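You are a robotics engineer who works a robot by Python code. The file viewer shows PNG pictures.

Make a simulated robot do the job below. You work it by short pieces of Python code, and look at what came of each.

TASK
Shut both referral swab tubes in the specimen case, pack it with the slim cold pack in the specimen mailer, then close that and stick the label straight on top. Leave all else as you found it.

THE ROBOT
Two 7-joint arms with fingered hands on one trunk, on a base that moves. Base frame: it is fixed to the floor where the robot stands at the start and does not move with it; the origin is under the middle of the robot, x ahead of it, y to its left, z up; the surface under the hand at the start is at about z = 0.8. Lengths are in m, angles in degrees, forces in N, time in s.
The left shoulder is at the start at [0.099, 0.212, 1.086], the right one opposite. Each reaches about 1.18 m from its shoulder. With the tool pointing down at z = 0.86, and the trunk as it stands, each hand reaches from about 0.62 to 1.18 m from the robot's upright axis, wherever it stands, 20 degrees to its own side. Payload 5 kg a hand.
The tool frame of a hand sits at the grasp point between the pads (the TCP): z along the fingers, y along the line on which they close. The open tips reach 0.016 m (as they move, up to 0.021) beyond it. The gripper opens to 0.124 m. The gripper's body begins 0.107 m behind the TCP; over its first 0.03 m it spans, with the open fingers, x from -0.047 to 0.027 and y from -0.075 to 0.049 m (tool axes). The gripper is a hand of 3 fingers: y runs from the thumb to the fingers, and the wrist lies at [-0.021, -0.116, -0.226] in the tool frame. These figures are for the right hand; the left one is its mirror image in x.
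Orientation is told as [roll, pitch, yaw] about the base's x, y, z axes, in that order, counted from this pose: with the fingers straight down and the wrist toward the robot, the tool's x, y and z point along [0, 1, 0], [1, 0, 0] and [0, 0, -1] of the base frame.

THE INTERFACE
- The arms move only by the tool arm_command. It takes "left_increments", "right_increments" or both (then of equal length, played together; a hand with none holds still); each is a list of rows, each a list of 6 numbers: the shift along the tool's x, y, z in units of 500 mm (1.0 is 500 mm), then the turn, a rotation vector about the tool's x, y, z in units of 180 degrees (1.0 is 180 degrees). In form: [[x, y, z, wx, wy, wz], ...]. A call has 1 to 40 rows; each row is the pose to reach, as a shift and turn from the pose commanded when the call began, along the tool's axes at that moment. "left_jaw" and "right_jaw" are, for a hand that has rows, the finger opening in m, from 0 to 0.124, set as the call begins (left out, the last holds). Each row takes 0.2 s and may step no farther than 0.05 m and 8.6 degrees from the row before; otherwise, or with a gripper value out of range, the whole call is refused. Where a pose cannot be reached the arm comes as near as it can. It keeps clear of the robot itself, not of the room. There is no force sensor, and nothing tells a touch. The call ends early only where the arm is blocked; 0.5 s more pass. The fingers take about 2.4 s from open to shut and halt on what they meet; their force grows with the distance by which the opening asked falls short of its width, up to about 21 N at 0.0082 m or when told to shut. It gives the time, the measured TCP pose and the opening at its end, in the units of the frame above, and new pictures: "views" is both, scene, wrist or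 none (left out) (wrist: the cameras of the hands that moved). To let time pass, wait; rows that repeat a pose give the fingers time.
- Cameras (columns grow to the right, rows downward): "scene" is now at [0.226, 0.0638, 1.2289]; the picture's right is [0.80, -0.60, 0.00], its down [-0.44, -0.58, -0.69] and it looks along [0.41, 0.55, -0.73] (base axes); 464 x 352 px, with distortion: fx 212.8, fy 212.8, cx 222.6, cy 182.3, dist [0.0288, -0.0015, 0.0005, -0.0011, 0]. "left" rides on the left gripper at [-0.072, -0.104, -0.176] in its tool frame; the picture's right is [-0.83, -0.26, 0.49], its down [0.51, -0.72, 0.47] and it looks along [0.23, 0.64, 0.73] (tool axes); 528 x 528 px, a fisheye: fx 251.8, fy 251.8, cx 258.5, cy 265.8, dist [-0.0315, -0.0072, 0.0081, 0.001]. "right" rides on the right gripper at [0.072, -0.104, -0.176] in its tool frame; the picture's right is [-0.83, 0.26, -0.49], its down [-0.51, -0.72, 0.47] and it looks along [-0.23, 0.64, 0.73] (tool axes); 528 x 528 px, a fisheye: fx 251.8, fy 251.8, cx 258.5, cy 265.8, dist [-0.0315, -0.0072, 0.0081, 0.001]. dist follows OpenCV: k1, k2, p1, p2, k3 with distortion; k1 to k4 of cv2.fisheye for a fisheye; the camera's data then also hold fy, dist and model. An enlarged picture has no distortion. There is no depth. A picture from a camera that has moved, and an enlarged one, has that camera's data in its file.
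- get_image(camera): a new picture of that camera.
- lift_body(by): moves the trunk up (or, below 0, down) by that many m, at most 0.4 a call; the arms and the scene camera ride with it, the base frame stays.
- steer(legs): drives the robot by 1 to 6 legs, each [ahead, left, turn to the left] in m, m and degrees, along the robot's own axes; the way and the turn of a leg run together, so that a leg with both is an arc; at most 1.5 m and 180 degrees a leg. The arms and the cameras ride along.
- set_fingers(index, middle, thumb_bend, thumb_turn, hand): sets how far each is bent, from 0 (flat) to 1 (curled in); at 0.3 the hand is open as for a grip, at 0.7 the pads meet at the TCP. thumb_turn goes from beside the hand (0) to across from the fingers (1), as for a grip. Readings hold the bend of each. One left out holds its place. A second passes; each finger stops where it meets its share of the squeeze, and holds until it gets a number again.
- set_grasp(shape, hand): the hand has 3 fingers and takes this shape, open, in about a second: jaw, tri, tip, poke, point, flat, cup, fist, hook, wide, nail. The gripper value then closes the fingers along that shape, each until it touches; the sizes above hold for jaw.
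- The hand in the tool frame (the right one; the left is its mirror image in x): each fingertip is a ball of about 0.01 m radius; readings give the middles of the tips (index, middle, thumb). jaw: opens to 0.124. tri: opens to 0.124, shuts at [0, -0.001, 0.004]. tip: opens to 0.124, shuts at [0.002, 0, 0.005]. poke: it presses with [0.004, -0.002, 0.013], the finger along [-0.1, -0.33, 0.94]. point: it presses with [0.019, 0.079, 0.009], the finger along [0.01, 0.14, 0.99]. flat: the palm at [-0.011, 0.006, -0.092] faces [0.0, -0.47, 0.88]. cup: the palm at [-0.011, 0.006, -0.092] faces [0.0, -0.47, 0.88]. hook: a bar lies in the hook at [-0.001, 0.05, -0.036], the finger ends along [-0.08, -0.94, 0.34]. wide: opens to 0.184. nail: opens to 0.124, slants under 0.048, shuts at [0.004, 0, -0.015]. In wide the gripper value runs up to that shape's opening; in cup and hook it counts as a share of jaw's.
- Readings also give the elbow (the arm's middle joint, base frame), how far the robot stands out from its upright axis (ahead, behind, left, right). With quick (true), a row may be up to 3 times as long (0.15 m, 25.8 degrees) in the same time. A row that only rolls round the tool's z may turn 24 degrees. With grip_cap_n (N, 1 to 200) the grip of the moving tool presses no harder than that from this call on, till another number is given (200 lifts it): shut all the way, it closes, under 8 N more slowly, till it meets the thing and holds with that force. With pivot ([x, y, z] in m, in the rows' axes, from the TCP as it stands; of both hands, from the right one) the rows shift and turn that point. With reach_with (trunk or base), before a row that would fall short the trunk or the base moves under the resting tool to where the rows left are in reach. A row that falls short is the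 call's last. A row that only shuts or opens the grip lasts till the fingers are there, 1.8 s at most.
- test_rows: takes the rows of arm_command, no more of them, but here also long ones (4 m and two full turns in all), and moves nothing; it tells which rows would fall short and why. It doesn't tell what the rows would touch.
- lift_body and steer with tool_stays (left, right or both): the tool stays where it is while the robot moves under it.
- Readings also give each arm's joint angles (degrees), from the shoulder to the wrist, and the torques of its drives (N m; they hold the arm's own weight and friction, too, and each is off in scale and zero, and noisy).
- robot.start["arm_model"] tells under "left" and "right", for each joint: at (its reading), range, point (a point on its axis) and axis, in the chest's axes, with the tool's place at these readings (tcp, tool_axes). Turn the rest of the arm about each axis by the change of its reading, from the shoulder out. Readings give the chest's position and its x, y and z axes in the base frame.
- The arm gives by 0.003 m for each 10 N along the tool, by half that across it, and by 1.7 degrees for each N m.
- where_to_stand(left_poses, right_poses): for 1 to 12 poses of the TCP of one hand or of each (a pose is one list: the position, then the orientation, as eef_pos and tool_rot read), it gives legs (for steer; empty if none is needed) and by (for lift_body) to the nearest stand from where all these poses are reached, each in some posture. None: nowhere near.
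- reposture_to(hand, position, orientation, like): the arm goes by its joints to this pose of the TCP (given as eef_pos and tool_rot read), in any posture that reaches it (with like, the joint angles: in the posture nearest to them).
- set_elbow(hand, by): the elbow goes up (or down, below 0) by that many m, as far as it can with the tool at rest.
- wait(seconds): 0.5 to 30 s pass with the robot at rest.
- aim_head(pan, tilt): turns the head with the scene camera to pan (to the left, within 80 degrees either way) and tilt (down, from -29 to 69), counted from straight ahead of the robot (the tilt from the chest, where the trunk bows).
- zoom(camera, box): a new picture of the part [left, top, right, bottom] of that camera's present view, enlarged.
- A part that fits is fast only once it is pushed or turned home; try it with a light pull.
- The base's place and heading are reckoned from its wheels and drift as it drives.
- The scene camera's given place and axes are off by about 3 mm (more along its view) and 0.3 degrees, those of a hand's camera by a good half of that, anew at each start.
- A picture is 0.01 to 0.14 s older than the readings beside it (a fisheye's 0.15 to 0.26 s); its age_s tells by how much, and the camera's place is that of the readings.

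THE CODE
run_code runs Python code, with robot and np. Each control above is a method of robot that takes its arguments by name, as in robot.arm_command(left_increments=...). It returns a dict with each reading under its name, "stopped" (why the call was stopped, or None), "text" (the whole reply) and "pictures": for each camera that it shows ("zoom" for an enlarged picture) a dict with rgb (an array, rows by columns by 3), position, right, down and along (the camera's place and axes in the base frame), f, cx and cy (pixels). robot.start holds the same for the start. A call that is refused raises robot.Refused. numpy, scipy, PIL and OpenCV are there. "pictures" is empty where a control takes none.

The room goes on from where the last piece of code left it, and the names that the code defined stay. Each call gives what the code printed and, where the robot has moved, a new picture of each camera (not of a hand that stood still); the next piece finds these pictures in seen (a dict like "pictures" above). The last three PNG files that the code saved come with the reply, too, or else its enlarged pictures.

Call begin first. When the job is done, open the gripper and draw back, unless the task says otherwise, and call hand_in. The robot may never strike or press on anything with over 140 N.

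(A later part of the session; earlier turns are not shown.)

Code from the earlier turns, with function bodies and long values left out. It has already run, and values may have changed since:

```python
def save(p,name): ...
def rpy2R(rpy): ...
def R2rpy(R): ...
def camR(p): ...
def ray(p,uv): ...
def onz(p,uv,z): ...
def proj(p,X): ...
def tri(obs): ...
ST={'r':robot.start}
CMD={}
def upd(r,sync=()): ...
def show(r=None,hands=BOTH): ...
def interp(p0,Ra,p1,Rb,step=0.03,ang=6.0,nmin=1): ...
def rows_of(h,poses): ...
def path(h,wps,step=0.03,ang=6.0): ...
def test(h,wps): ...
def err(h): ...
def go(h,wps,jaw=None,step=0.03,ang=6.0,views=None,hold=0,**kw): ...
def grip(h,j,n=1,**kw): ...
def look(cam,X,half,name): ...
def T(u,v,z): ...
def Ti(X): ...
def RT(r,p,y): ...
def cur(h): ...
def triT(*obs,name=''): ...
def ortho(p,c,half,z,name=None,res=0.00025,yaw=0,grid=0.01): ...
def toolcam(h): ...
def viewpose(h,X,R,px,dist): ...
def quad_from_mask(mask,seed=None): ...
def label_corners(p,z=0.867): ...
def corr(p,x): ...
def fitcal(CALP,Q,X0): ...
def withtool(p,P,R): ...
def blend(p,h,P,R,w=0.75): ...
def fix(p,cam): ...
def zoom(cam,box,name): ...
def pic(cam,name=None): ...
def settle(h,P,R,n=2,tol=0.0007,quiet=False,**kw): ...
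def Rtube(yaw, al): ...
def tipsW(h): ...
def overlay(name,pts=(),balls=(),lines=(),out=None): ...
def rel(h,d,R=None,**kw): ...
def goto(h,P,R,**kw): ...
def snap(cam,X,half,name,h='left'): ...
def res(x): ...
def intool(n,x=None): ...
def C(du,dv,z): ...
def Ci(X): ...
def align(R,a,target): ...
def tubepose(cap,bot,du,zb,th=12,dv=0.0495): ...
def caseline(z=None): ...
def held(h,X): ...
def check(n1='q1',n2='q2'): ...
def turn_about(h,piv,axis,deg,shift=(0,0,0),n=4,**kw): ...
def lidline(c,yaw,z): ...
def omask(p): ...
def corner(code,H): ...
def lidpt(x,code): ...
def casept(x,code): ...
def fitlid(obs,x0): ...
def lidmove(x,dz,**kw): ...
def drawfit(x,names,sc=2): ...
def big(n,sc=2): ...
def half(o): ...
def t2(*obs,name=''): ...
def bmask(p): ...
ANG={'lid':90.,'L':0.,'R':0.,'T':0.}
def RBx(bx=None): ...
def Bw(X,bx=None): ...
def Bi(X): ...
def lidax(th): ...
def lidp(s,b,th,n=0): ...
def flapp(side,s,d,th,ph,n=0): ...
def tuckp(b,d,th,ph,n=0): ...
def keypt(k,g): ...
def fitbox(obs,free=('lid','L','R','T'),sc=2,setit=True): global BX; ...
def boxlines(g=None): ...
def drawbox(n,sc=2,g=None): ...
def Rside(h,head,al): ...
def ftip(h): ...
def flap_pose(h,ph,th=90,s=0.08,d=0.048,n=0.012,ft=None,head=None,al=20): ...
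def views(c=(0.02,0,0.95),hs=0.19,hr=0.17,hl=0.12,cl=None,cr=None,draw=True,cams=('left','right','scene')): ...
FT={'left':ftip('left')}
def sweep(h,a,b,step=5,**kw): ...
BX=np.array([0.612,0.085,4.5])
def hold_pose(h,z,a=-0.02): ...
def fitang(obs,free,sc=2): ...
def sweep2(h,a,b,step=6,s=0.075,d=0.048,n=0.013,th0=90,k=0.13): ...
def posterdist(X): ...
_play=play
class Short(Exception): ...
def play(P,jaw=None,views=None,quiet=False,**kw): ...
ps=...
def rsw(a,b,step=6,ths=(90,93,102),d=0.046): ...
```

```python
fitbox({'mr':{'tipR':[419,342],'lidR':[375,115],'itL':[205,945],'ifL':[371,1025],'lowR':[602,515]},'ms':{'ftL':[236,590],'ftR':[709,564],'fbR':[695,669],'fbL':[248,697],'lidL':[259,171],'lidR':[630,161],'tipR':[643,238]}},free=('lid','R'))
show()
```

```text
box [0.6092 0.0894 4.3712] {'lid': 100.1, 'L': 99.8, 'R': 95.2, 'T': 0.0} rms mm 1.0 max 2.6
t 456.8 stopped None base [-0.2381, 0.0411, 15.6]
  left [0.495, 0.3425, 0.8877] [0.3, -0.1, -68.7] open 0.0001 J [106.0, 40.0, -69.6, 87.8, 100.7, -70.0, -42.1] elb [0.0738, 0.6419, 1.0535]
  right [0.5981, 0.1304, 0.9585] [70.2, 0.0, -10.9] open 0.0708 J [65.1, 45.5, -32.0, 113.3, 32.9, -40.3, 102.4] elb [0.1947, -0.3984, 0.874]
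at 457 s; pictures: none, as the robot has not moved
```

```python
ANG['L']=96.
p0,Ra=CMD['right']; go('right',[(p0-Ra[:,2]*0.07+T(-0.02,0,0.0),Ra)],quiet=True)
rel('left',[0,0,0.02],step=0.005,quiet=True); rel('left',RBx()@[-0.05,0.01,0.05],step=0.015,quiet=True)
def RB_(r,p,y): return RBx()@rpy2R([r,p,y])
Rf=RB_(0,-30,0); Pf=Bw([-0.076,0.045,0.862])-Rf@[0,0,0.004]
wl=[(Pf+RBx()@[-0.03,0.03,0.09],Rf),(Pf+[0,0,0.045],Rf)]
print(test('left',wl+[(Pf,Rf)]))
go('left',wl,jaw=0.035,hold=1); show(hands=['left'])
r=upd(robot.set_elbow(hand='right',by=0.2)); r=upd(robot.set_grasp(shape='poke',hand='right')); PK_=np.array(r['right_fingertips'][0]); print(r['right_fingertips']); show(hands=['right'])
Rr=RB_(0,0,15)
wr=[(Bw([0.0,-0.24,1.12]),RB_(20,0,15)),(Bw(tuckp(-0.02,0.10,100,0,0.02))-Rr@PK_+[0,0,0.01],Rr)]
print(Bi(wr[-1][0]),test('right',wr+[(Bw(tuckp(-0.02,0.05,t,0,0.012))-Rr@PK_,Rr) for t in (100,80,60,40,20,0)]))
```

```text
every row is in reach
left fingertips at the last pose, as now bent (base frame): [[0.481, 0.258, 0.862], [0.475, 0.28, 0.863], [0.469, 0.264, 0.857]]
left at [0.4762, 0.2654, 0.9085] [0.3, -29.9, 19.6] open 0.0341 err mm [ 1.7  0.7 -2. ] deg [ 0.2  0.2 -0.1]
t 465.5 stopped None base [-0.2381, 0.0411, 15.6]
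  left [0.4762, 0.2654, 0.9085] [0.3, -29.9, 19.6] open 0.0341 J [92.7, 34.4, -71.6, 124.0, 2.6, -93.0, 76.3] elb [0.071, 0.5998, 0.9545]
[[0.0039, 0.0054, 0.0052], [-0.0133, -0.0041, -0.0511], [0.0173, -0.0026, -0.0445]]
t 470.1 stopped None base [-0.2381, 0.0411, 15.6]
  right [0.5695, 0.0599, 0.981] [70.1, 0.2, -10.8] open 0.0 J [114.0, 70.5, -94.8, 119.2, 7.2, -24.7, 157.0] elb [0.2, -0.513, 1.1198]
[ 0.1346 -0.0252  1.132 ] every row is in reach
right fingertips at the last pose, as now bent (base frame): [[0.453, 0.189, 0.889], [0.456, 0.17, 0.945], [0.44, 0.195, 0.937]]
at 470 s; pictures: scene, right, left
```

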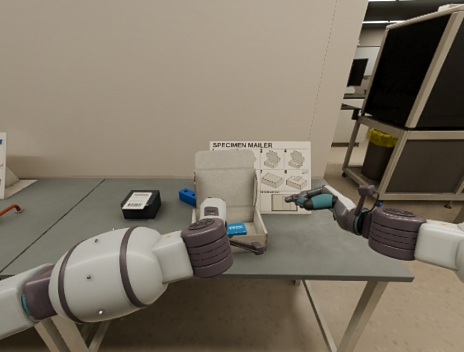

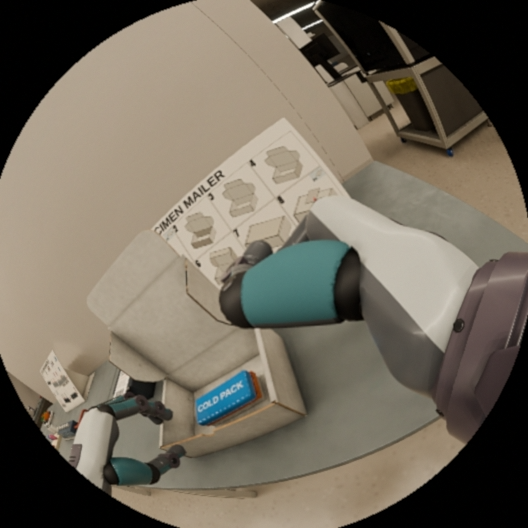

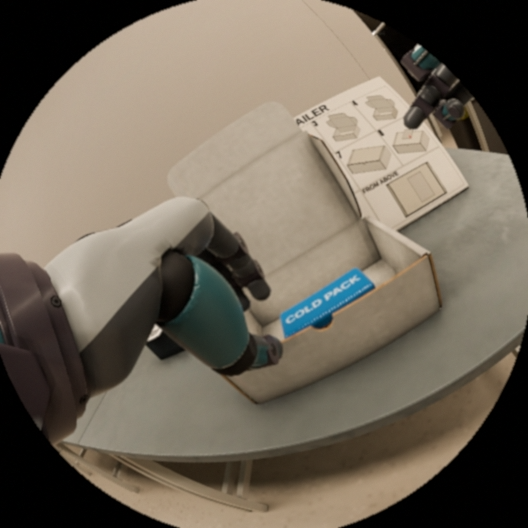

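```python
goto('left',Pf-[0,0,0.003],Rf,step=0.008,hold=1); print(Bi(tipsW('left')))
r=grip('left',0.0,3,grip_cap_n=200); print(Bi(tipsW('left')))
rel('left',[0,0,-0.003])
go('right',wr,hold=0); show(hands=['right'])
goto('right',Bw(tuckp(-0.02,0.05,100,0,0.018))-Rr@PK_,Rr,step=0.01,hold=1); print(Bi(tipsW('right')))
views(c=(0.04,0,0.98),hs=0.17,cl=(0.05,0,1.0),hl=0.14,cams=('left','scene'))
```

```text
left at [0.4734, 0.2626, 0.8643] [0.1, -30.1, 20.0] open 0.0341 err mm [ 0.7 -1.5 -0.1] deg [ 0.2  0.1 -0.1]
[[-0.0544  0.0355  0.8728]
 [-0.0548  0.0582  0.8741]
 [-0.103   0.0435  0.8456]]
left at [0.4725, 0.2629, 0.8631] [0.2, -29.9, 20.0] open 0.0036 err mm [-0.2 -1.2 -1.3] deg [ 0.3  0.3 -0. ]
[[-0.0679  0.0344  0.8657]
 [-0.0673  0.0585  0.8646]
 [-0.0856  0.0438  0.8582]]
left at [0.4729, 0.2636, 0.8623] [0.1, -29.9, 20.0] open 0.0036 err mm [ 0.2 -0.5  0.9] deg [ 0.2  0.3 -0.1]
right at [0.6951, 0.2735, 1.1322] [0.4, -0.1, 35.2] open 0.0 err mm [-3.2  2.5  0.2] deg [0.4 0.1 0.3]
t 480.4 stopped None base [-0.2381, 0.0411, 15.6]
  right [0.6951, 0.2735, 1.1322] [0.4, -0.1, 35.2] open 0.0 J [149.4, 20.2, -113.4, 65.6, 103.8, -54.3, 25.1] elb [0.3392, -0.1555, 1.3469]
right at [0.6887, 0.2677, 1.0742] [0.0, 0.1, 34.7] open 0.0 err mm [-2.7  2.9  1.4] deg [0.3 0.2 0.2]
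[[ 0.124  -0.0195  1.0697]
 [ 0.124  -0.0385  1.1317]
 [ 0.1171 -0.0187  1.1246]]
at 482 s; pictures: scene, right, left, ml.png, ms.png
```

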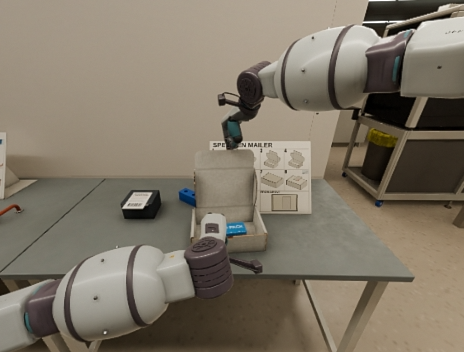

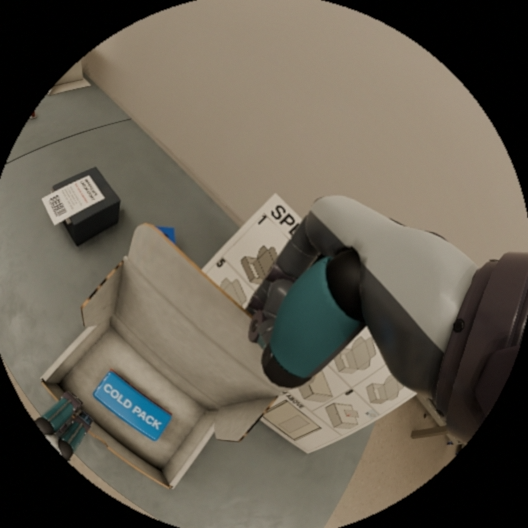

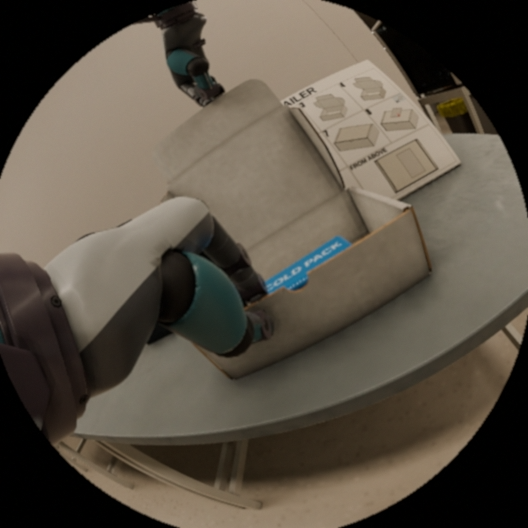

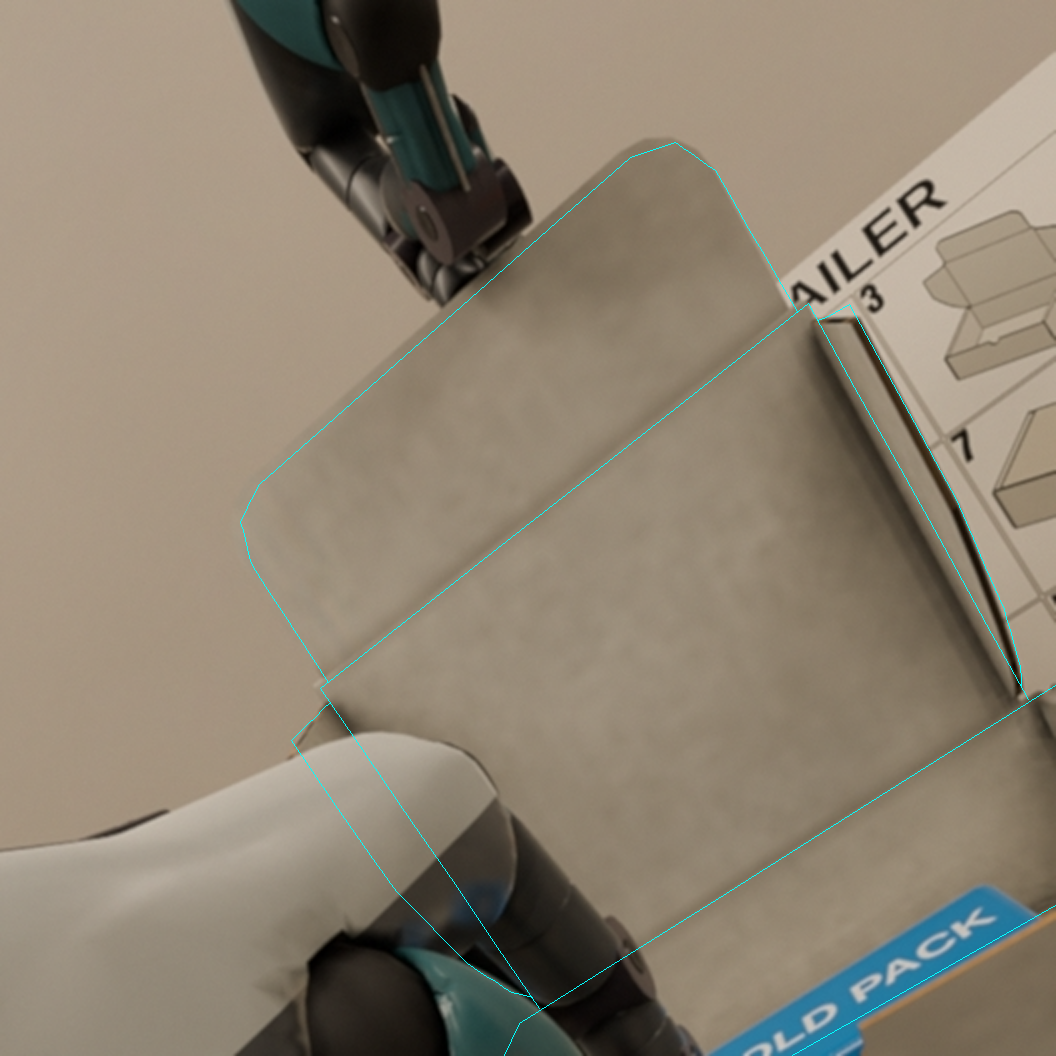

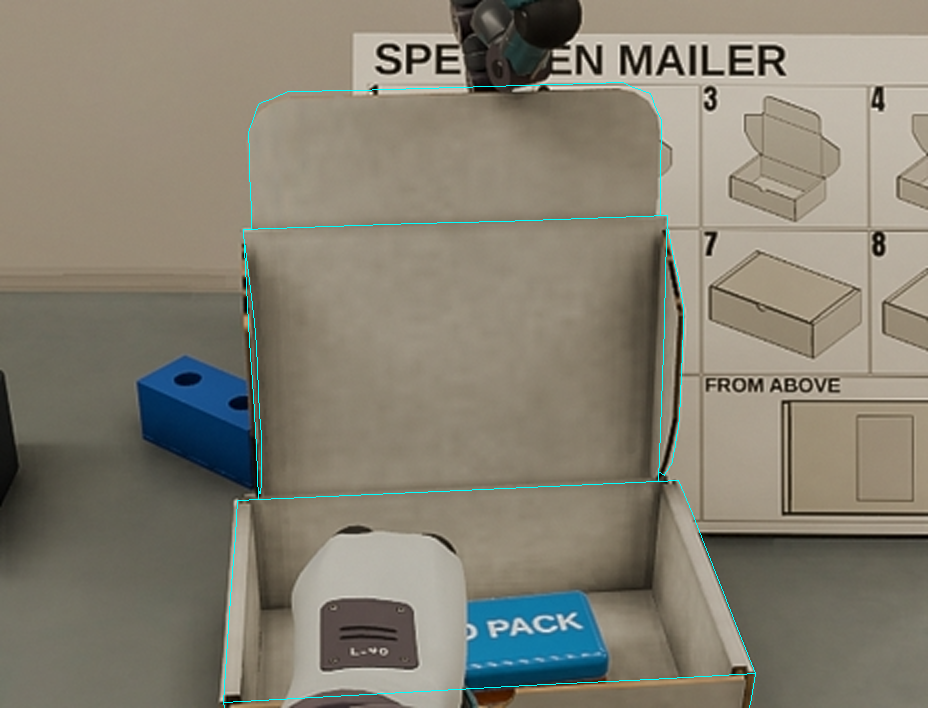

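```python
def tuck_pose(th,ph,d=0.04,b=-0.02,n=0.012,R=None):
    R=Rr if R is None else R; return Bw(tuckp(b,d,th,ph,n))-R@PK_,R
go('right',[tuck_pose(100,0,d=0.043,n=0.016)]+[tuck_pose(t,0,d=0.04) for t in np.arange(100,62,-3)],hold=1)
ANG.update(lid=66.,T=6.)
views(c=(0.0,0,0.95),hs=0.17,cl=(0.03,-0.06,0.95),hl=0.12,cr=(0.02,0.08,0.92),hr=0.1,draw=False)
```

```text
right at [0.5729, 0.2264, 1.0553] [0.0, 0.1, 34.7] open 0.0 err mm [ 1.   1.1 -0.1] deg [-0.1  0.1 -0.2]
at 486 s; pictures: scene, right, ml.png, mr.png, ms.png
```

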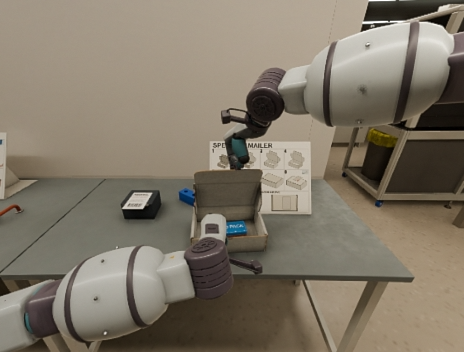

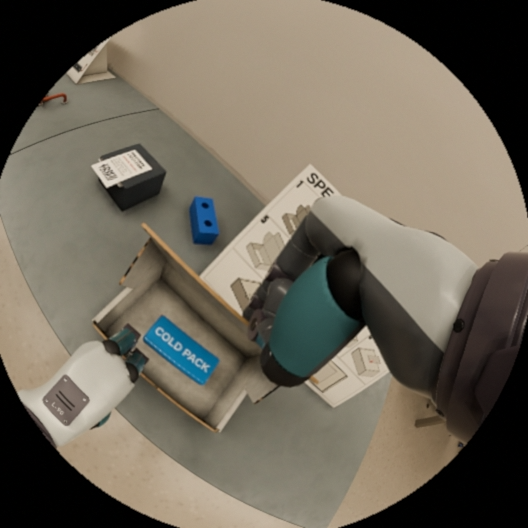

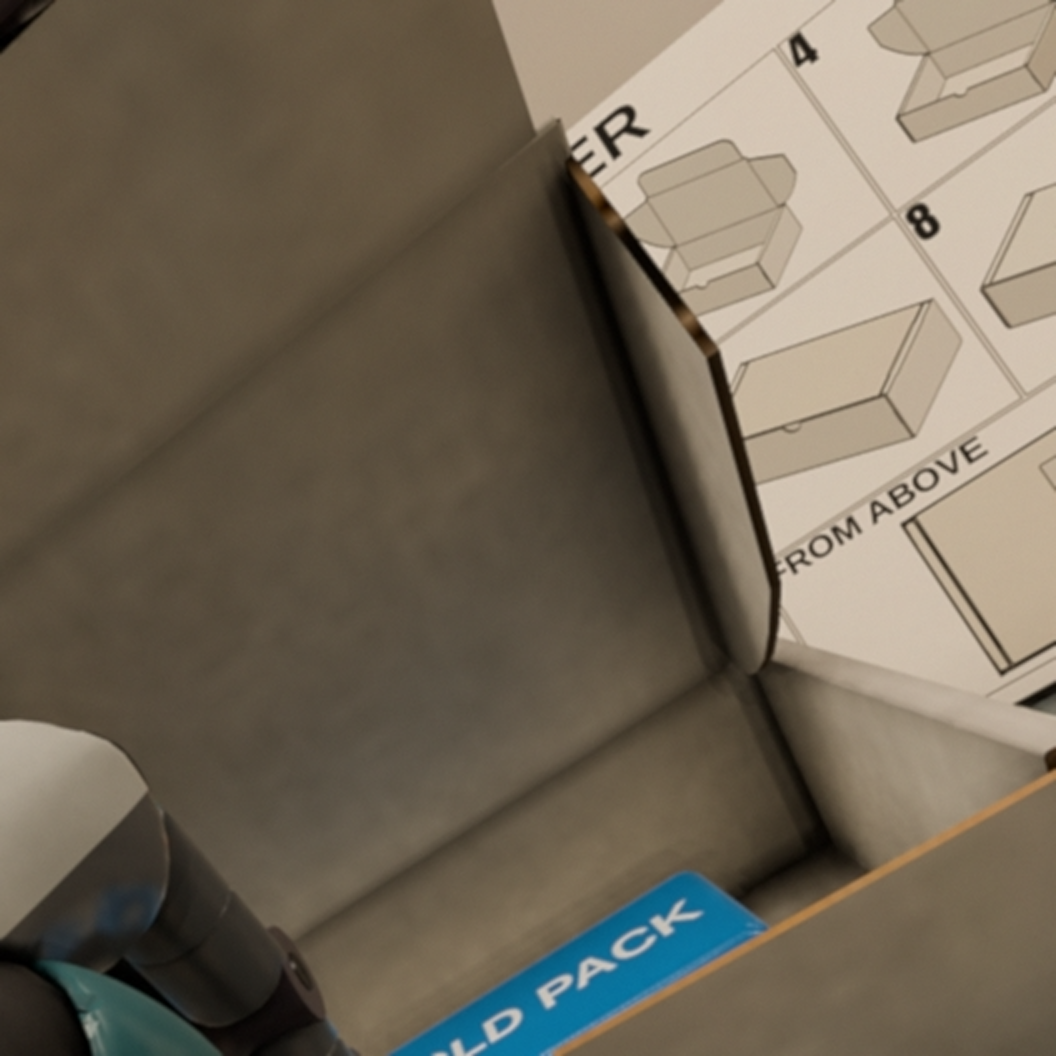

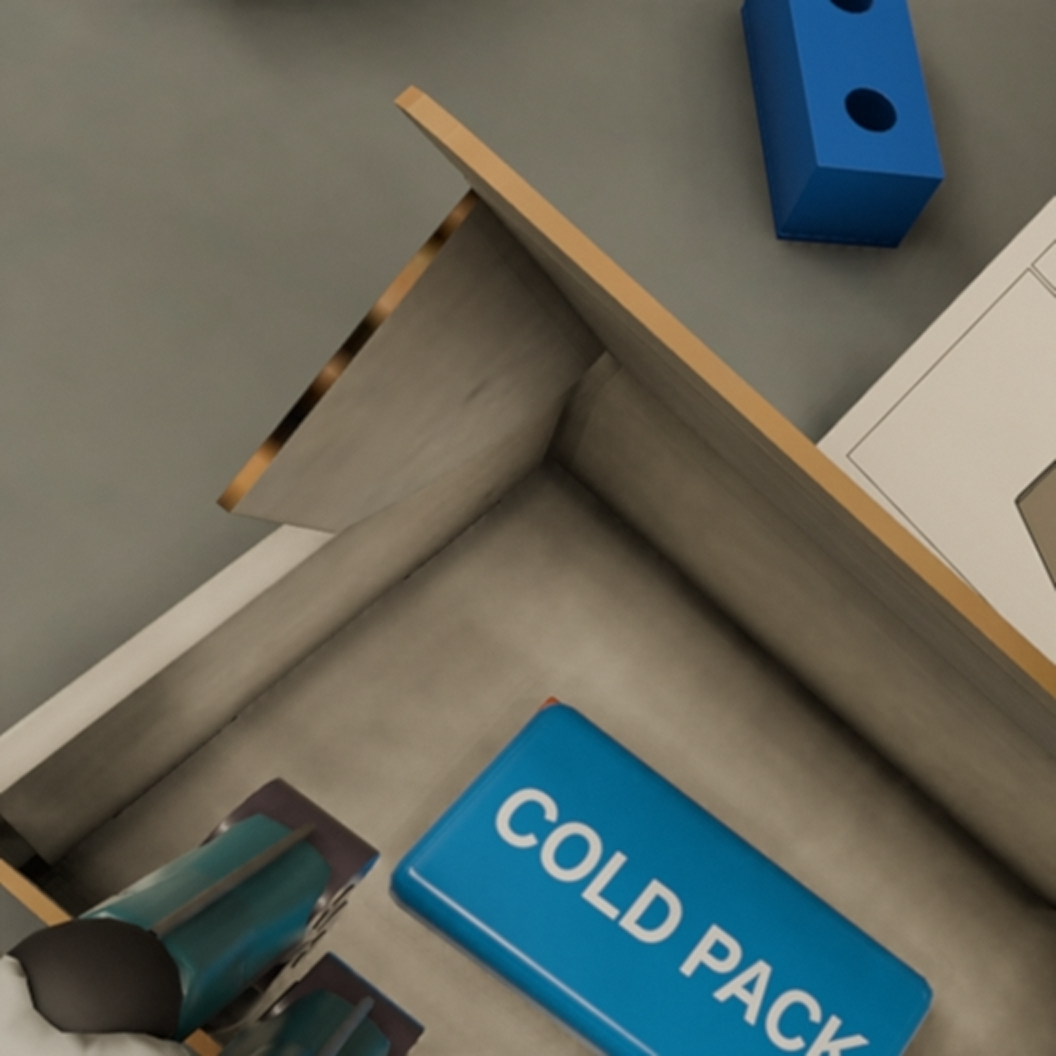

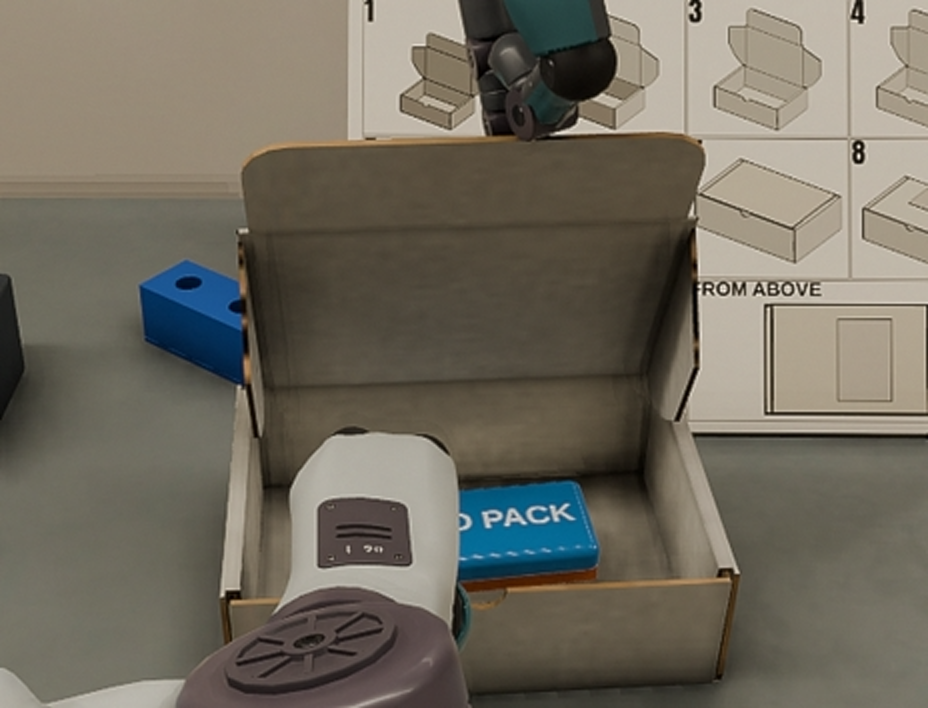

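```python
show()
print(BX, ANG)
```

```text
t 485.6 stopped None base [-0.2381, 0.0411, 15.6]
  left [0.471, 0.2624, 0.8614] [0.1, -29.9, 19.8] open 0.0041 J [89.8, 34.8, -74.6, 122.7, -1.8, -90.8, 79.2] elb [0.0611, 0.5969, 0.9356]
  right [0.5729, 0.2264, 1.0553] [0.0, 0.1, 34.7] open 0.0 J [151.6, 32.8, -114.4, 96.5, 86.0, -52.7, 48.6] elb [0.3231, -0.2643, 1.3414]
[0.6092 0.0894 4.3712] {'lid': 66.0, 'L': 96.0, 'R': np.float64(95.20259947288329), 'T': 6.0}
at 486 s; pictures: none, as the robot has not moved
```

```python
views()
```

```text
at 486 s; pictures: ml.png, mr.png, ms.png
```

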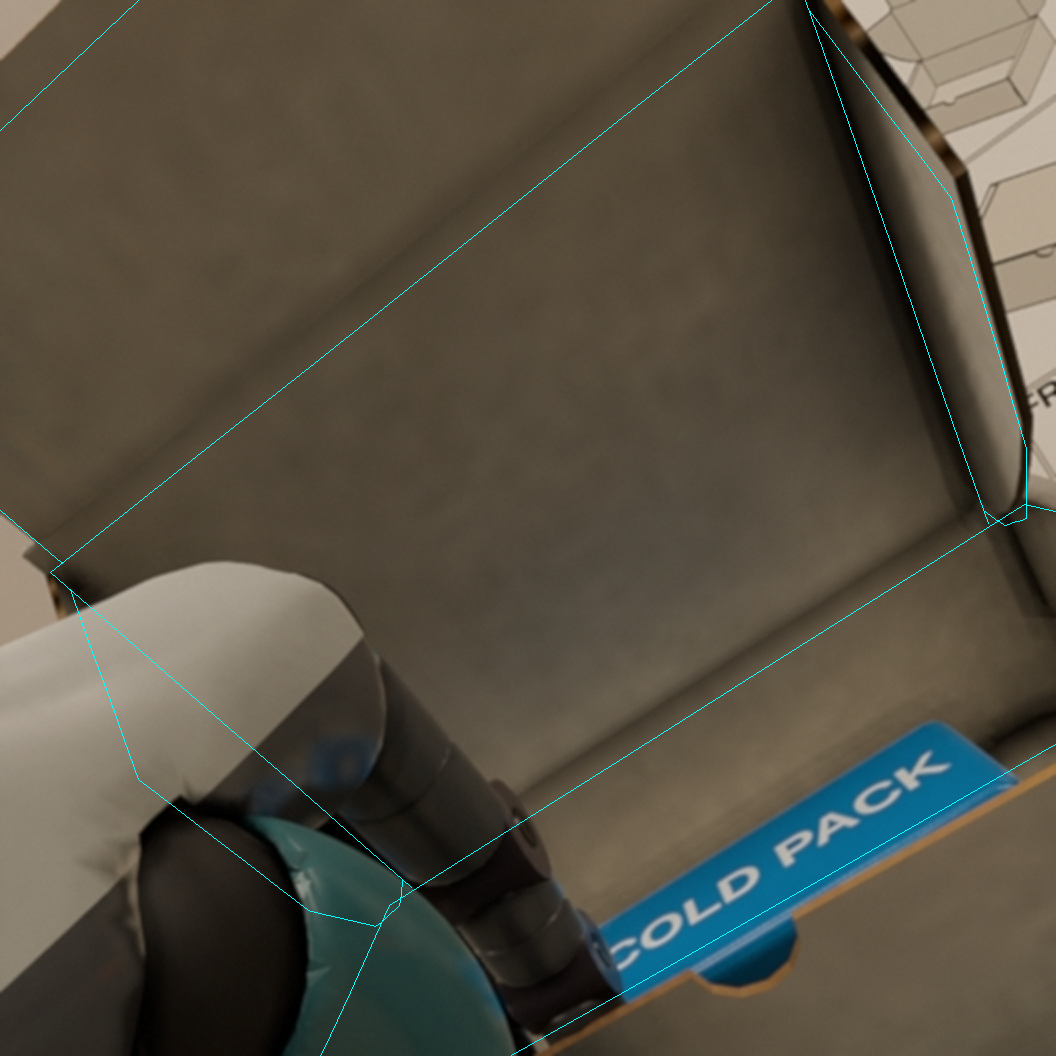

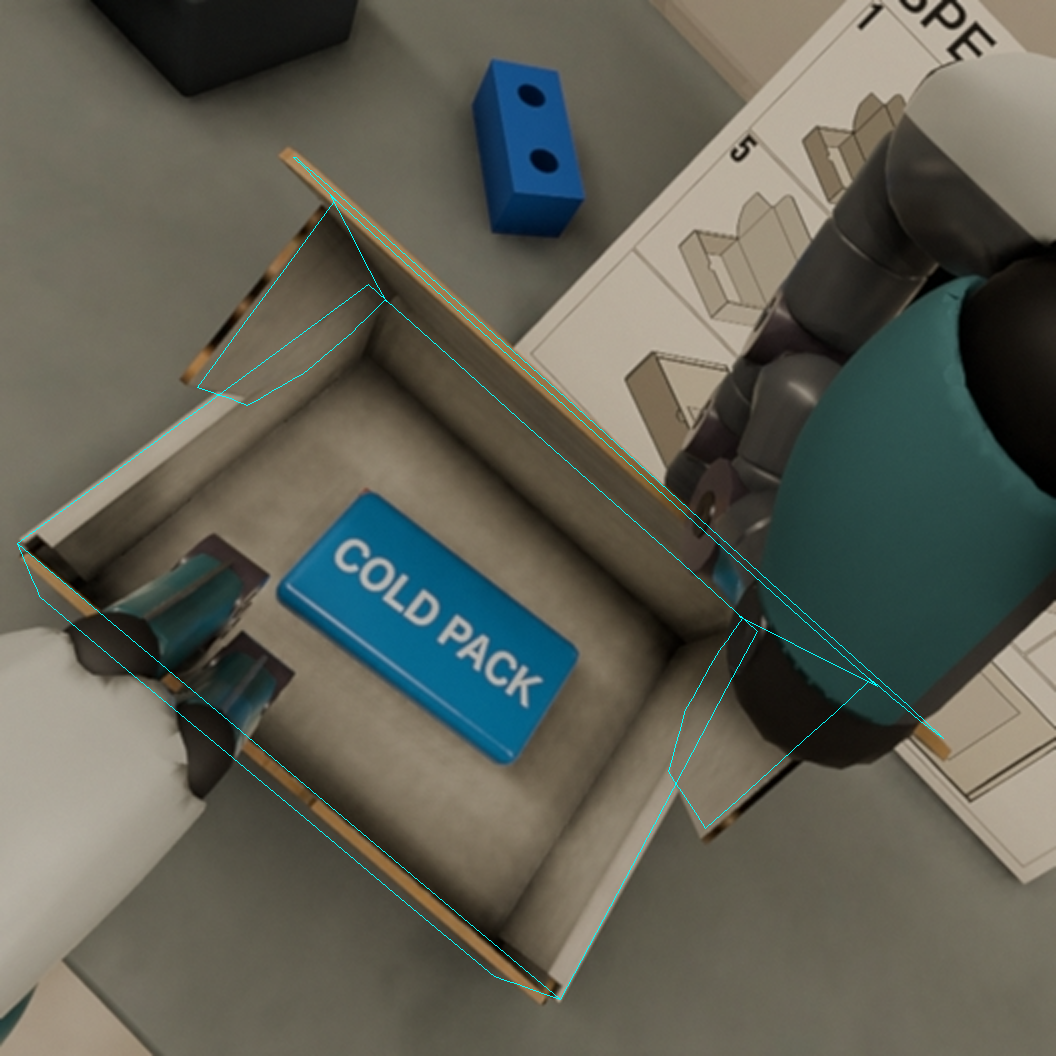

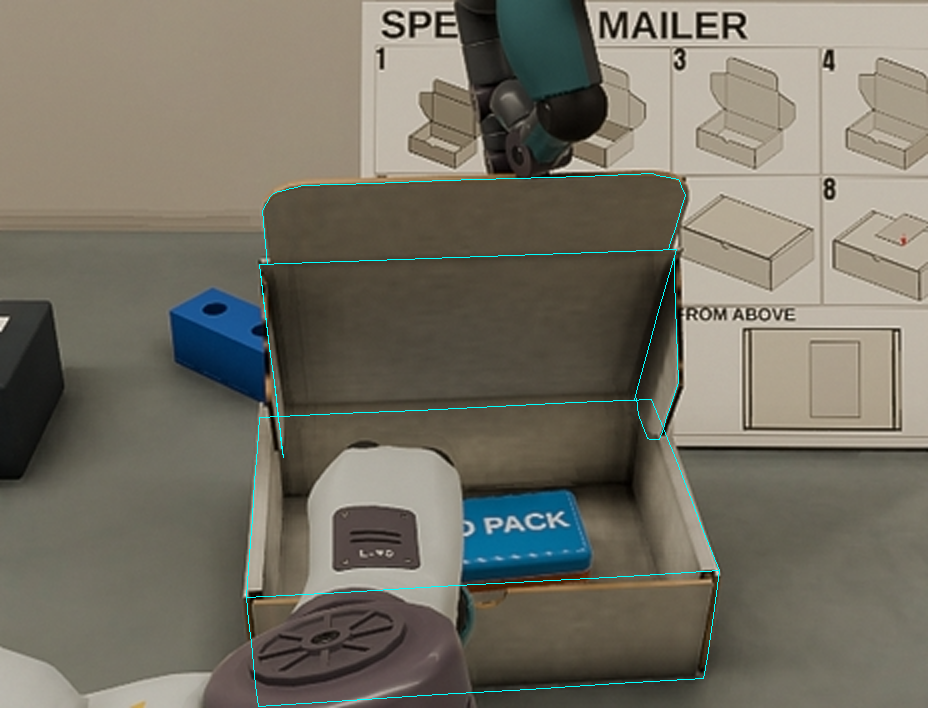

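```python
go('right',[tuck_pose(t,0) for t in (61,58,55,52,50)],step=0.012,hold=1)
ANG['lid']=52; views(c=(0,0,0.93))
```

```text
right at [0.5346, 0.2132, 1.0339] [0.0, 0.1, 34.7] open 0.0 err mm [0.4 1.5 1. ] deg [-0.1  0.1 -0.2]
at 487 s; pictures: scene, right, ml.png, mr.png, ms.png
```

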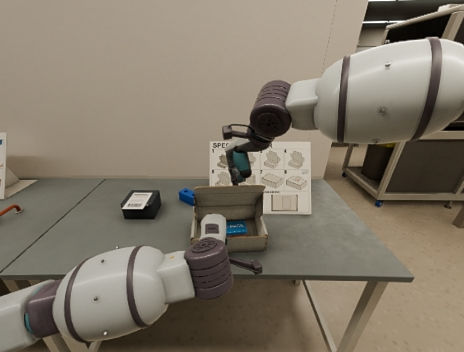

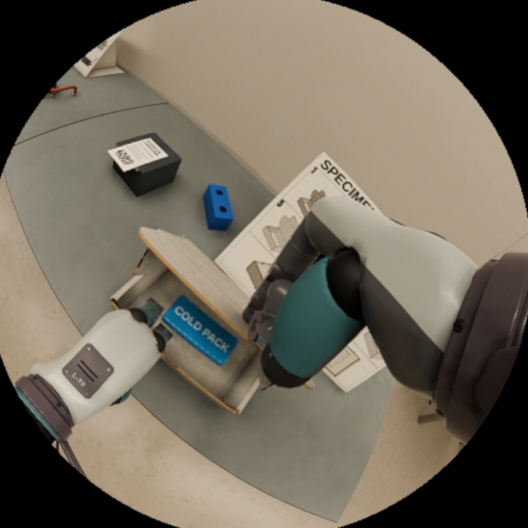

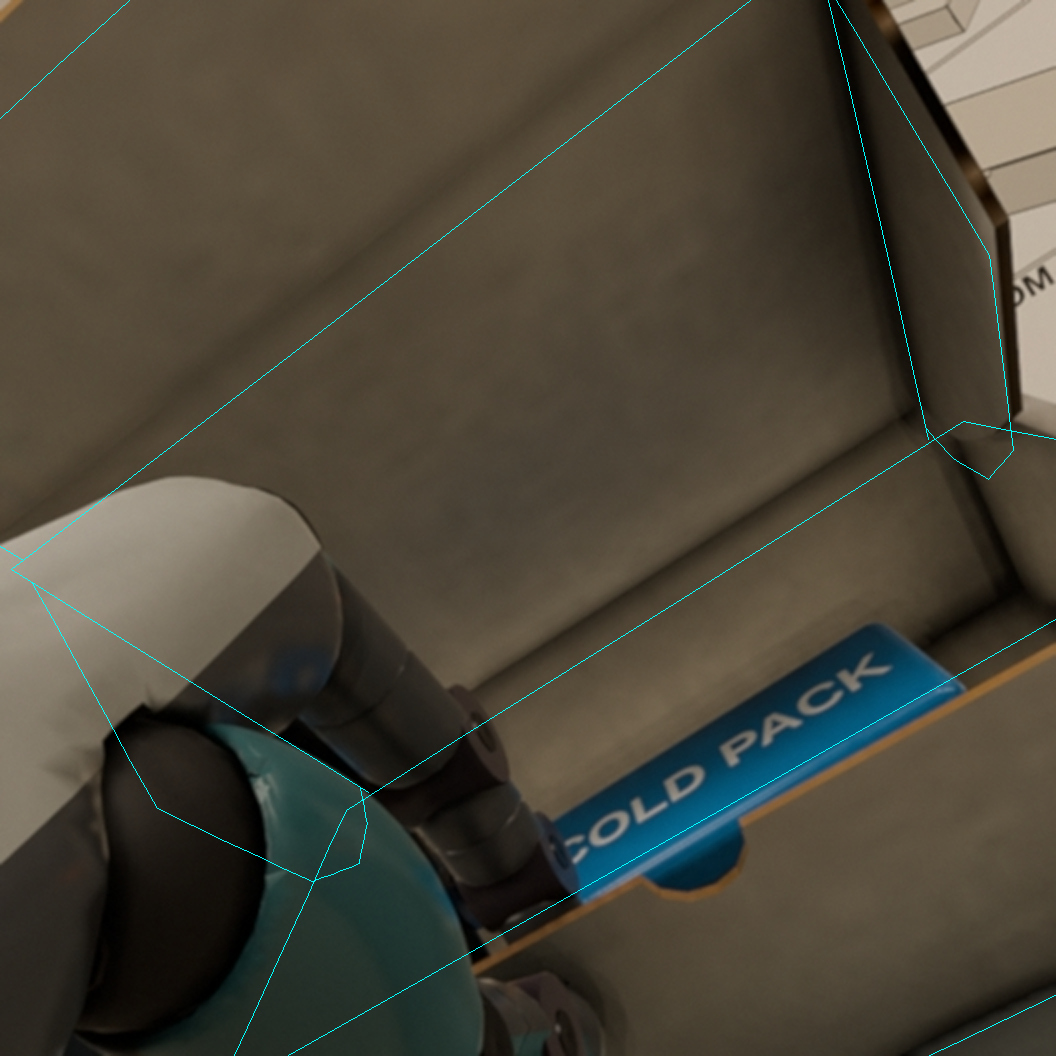

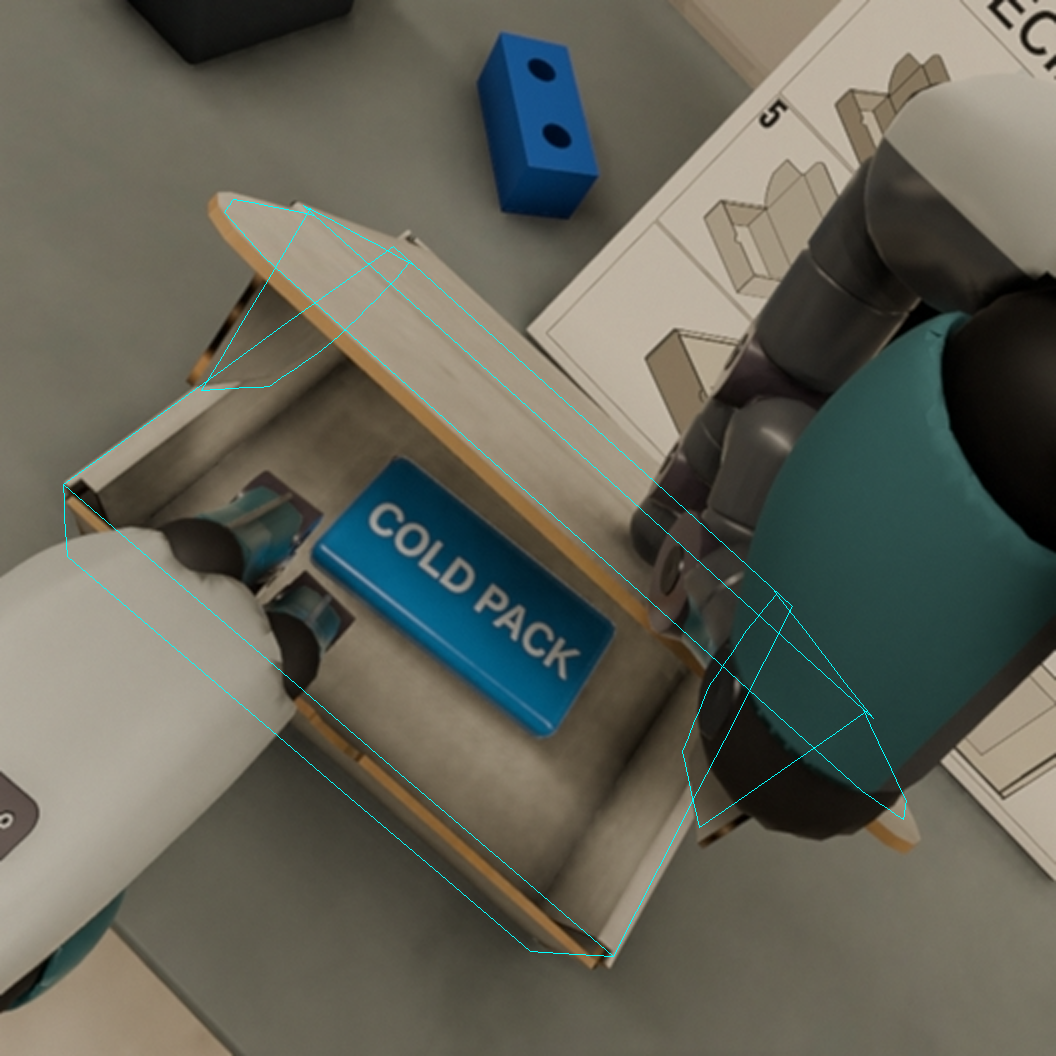

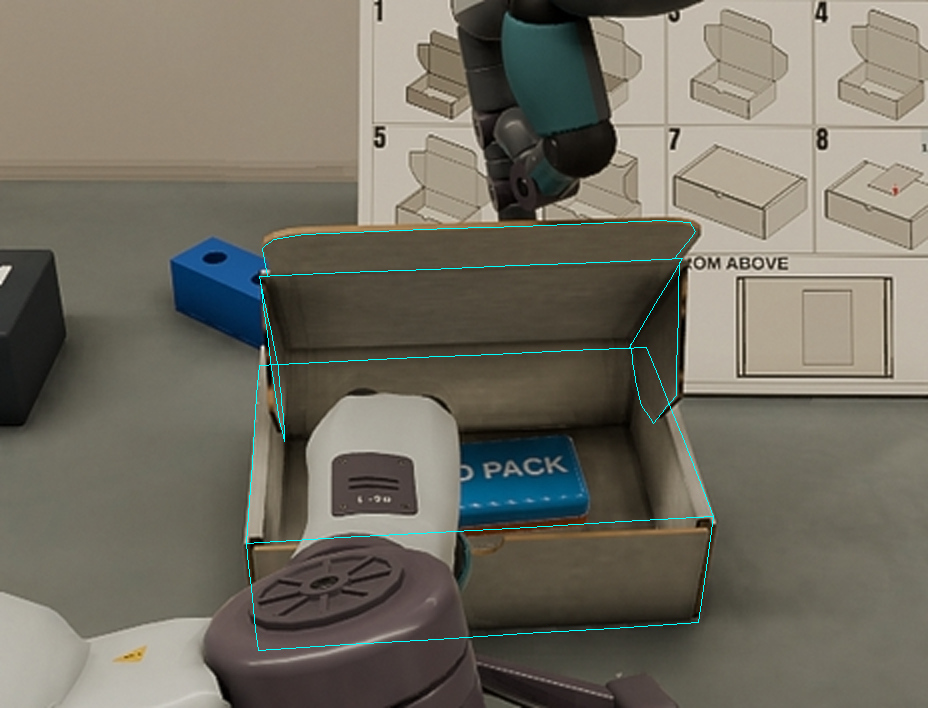

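```python
look('left',Bw([0.03,-0.11,0.885]),0.05,'a'); big('a')
look('right',Bw([0.03,0.11,0.885]),0.05,'b'); big('b')
look('scene',Bw([0.03,-0.11,0.885]),0.07,'c'); big('c')
```

```text
at 487 s; pictures: a.png, b.png, c.png
```

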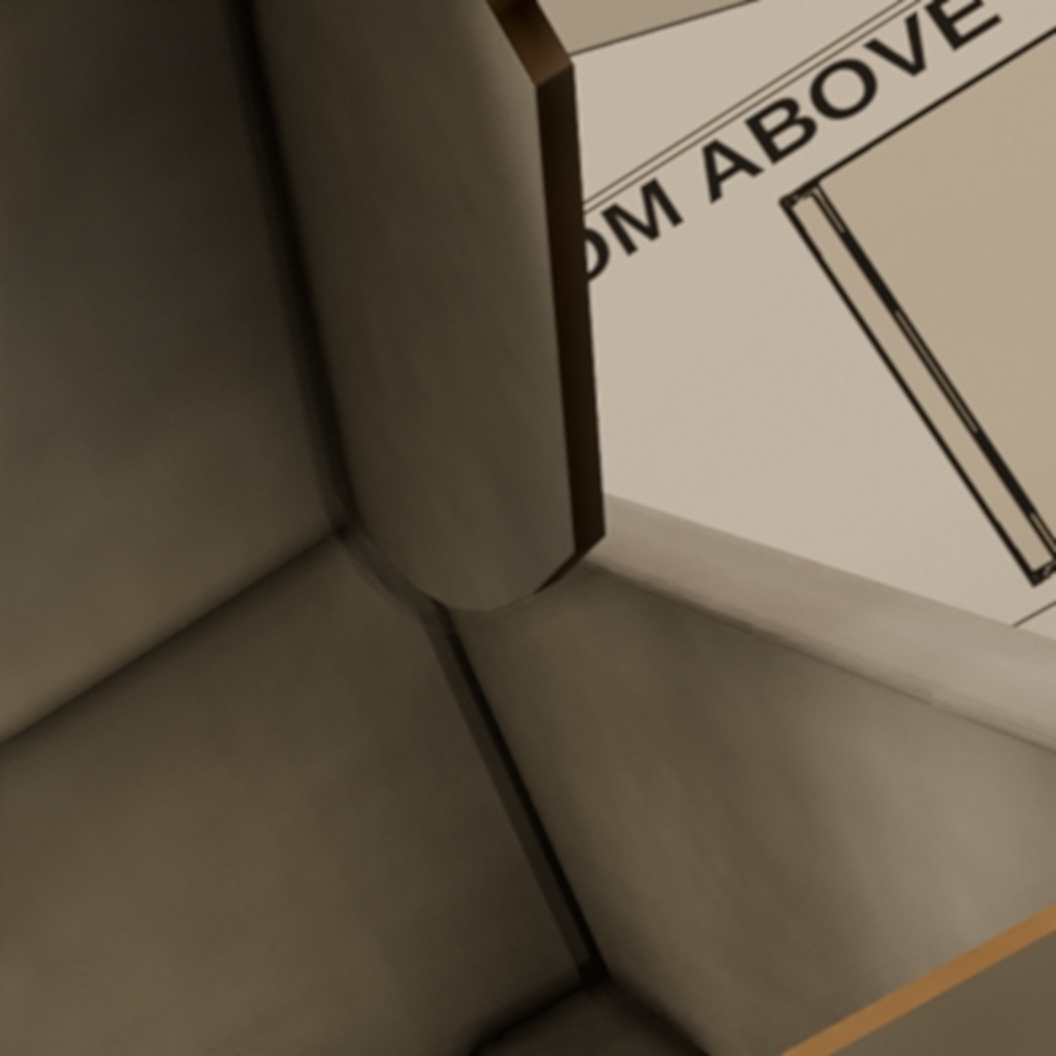

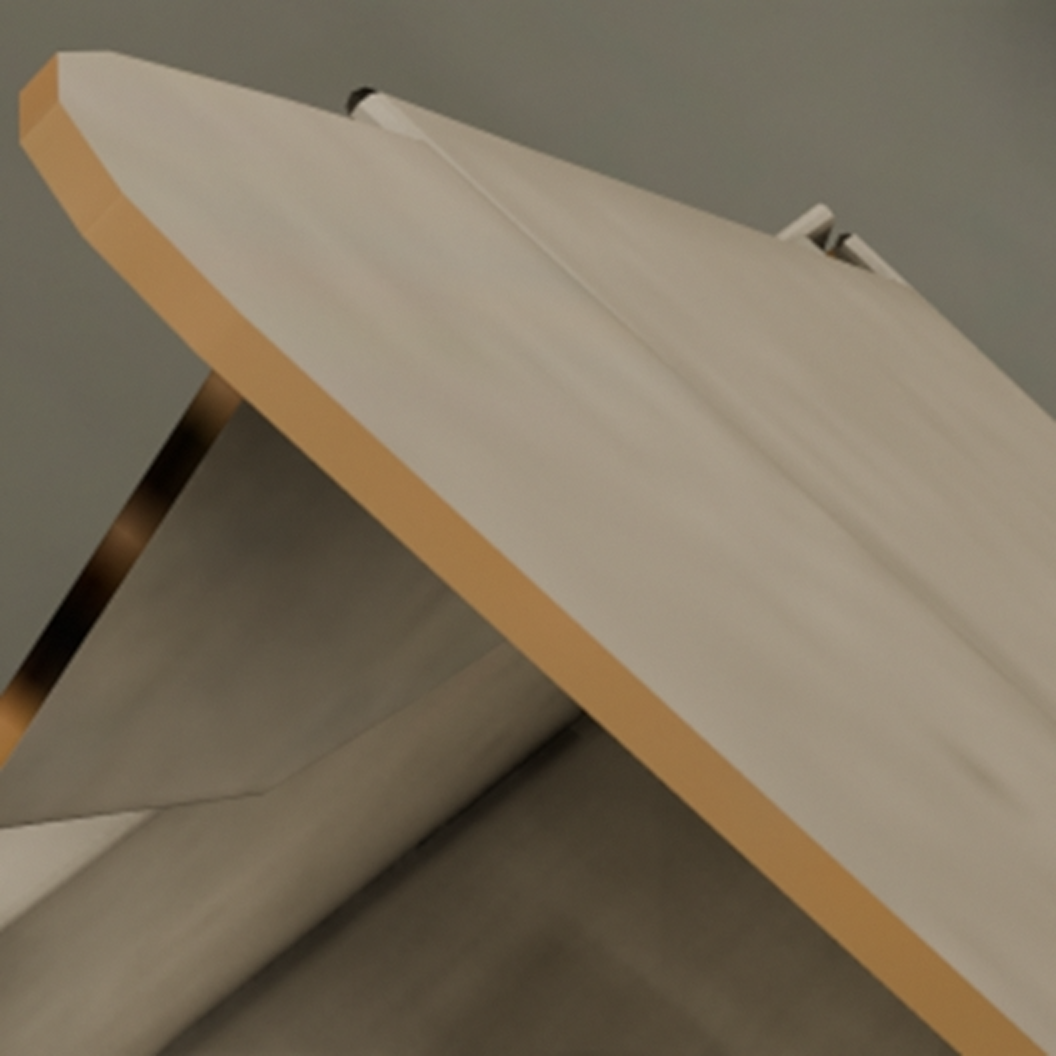

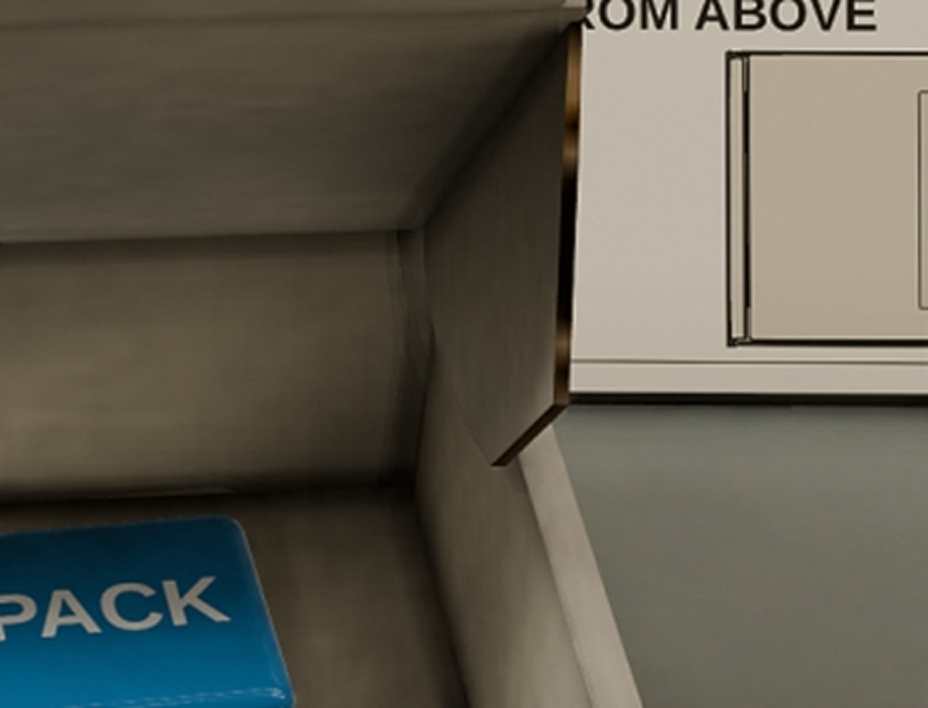

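```python
grip('left',0.026,5)
p,R=CMD['left']
p1=p-R[:,2]*0.028
p2=p1+RBx()@np.array([-0.07,0,0.008])
p3=p2+RBx()@np.array([-0.04,0.10,0.03])
print(test('left',[(p1,R),(p2,R),(p3,R)]))
go('left',[(p1,R)],step=0.01)
go('left',[(p2,R),(p3,R)],step=0.025)
views(c=(0,0,0.92),hl=0.16)
```

```text
left at [0.4714, 0.2625, 0.8615] [0.1, -30.1, 20.0] open 0.0265 err mm [-1.3 -1.6  0.1] deg [ 0.2  0.1 -0.1]
left hand would fall short: row 4 (row 4: joint 4 at its end (1 is at the shoulder); short by 0.022 m and 0.0 degrees; the last pose is in reach with the trunk moved by 0.05 m; with reach_with the robot looks for a place from which the rows are in reach)
left fingertips at the last pose, as now bent (base frame): [[0.347, 0.315, 0.93], [0.338, 0.338, 0.93], [0.305, 0.309, 0.908]]
left at [0.4587, 0.2589, 0.887] [0.1, -30.1, 20.0] open 0.0263 err mm [-0.8 -0.5  1.3] deg [ 0.2  0.1 -0.1]
left at [0.3366, 0.301, 0.9189] [0.1, -30.1, 20.0] open 0.0263 err mm [ 14.5 -15.   -4.8] deg [ 0.2  0.1 -0.1]
['left hand out of reach, approached as far as the arm can: row 8 (row 8: joint 4 at its end (1 is at the shoulder); short by 0.02 m and 0.0 degrees)']
t 492.3 stopped None base [-0.2381, 0.0411, 15.6]
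  left [0.3366, 0.301, 0.9189] [0.1, -30.1, 20.0] open 0.0263 J [88.6, 46.3, -71.7, 143.9, 1.2, -100.7, 79.3] elb [-0.0104, 0.659, 0.9609]
  right [0.5342, 0.2134, 1.0335] [0.0, 0.1, 34.7] open 0.0 J [149.6, 36.3, -111.9, 104.1, 80.0, -55.1, 54.4] elb [0.3261, -0.2882, 1.3217]
Traceback (most recent call last):
  File "code126", line 8, in <module>
    go('left',[(p2,R),(p3,R)],step=0.025)
    ~~^^^^^^^^^^^^^^^^^^^^^^^^^^^^^^^^^^^
  File "code7", line 43, in go
    return play({h:ps},{h:jaw} if jaw is not None else None,views,**kw)
  File "code116", line 14, in play
    upd(r,list(P)); show(); raise Short(str(r['stopped']))
                            ^^^^^^^^^^^^^^^^^^^^^^^^^^^^^^
Short: None
at 492 s; pictures: scene, left
```

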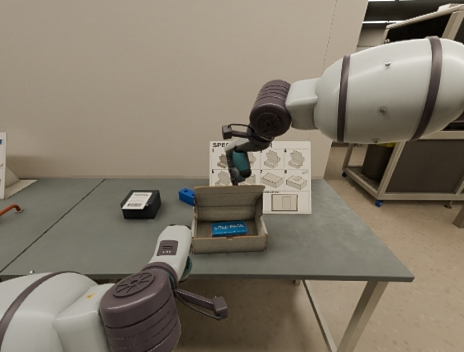

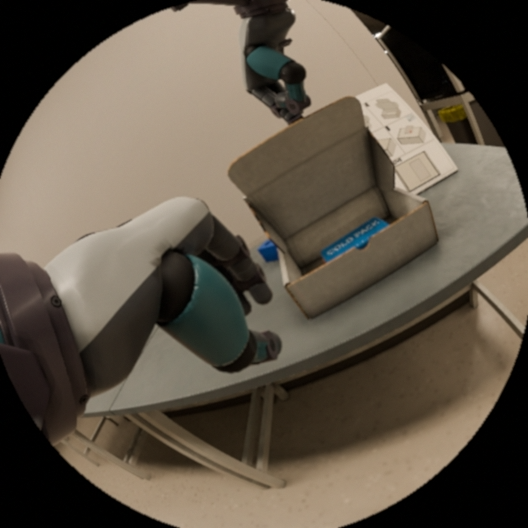

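```python
wps=[tuck_pose(t,0) for t in (46,42,38,34,30,26)]
print(test('right',wps+[tuck_pose(t,0) for t in (15,5,0)]))
go('right',wps,step=0.012,hold=1)
ANG['lid']=28; views(c=(-0.02,0,0.9),hl=0.16)
```

```text
every row is in reach
right fingertips at the last pose, as now bent (base frame): [[0.462, 0.192, 0.889], [0.465, 0.173, 0.951], [0.453, 0.191, 0.944]]
right at [0.4851, 0.1947, 0.9757] [0.0, 0.1, 34.7] open 0.0 err mm [-0.2  0.7  1.3] deg [-0.1  0.1 -0.2]
at 495 s; pictures: scene, right, ml.png, mr.png, ms.png
```

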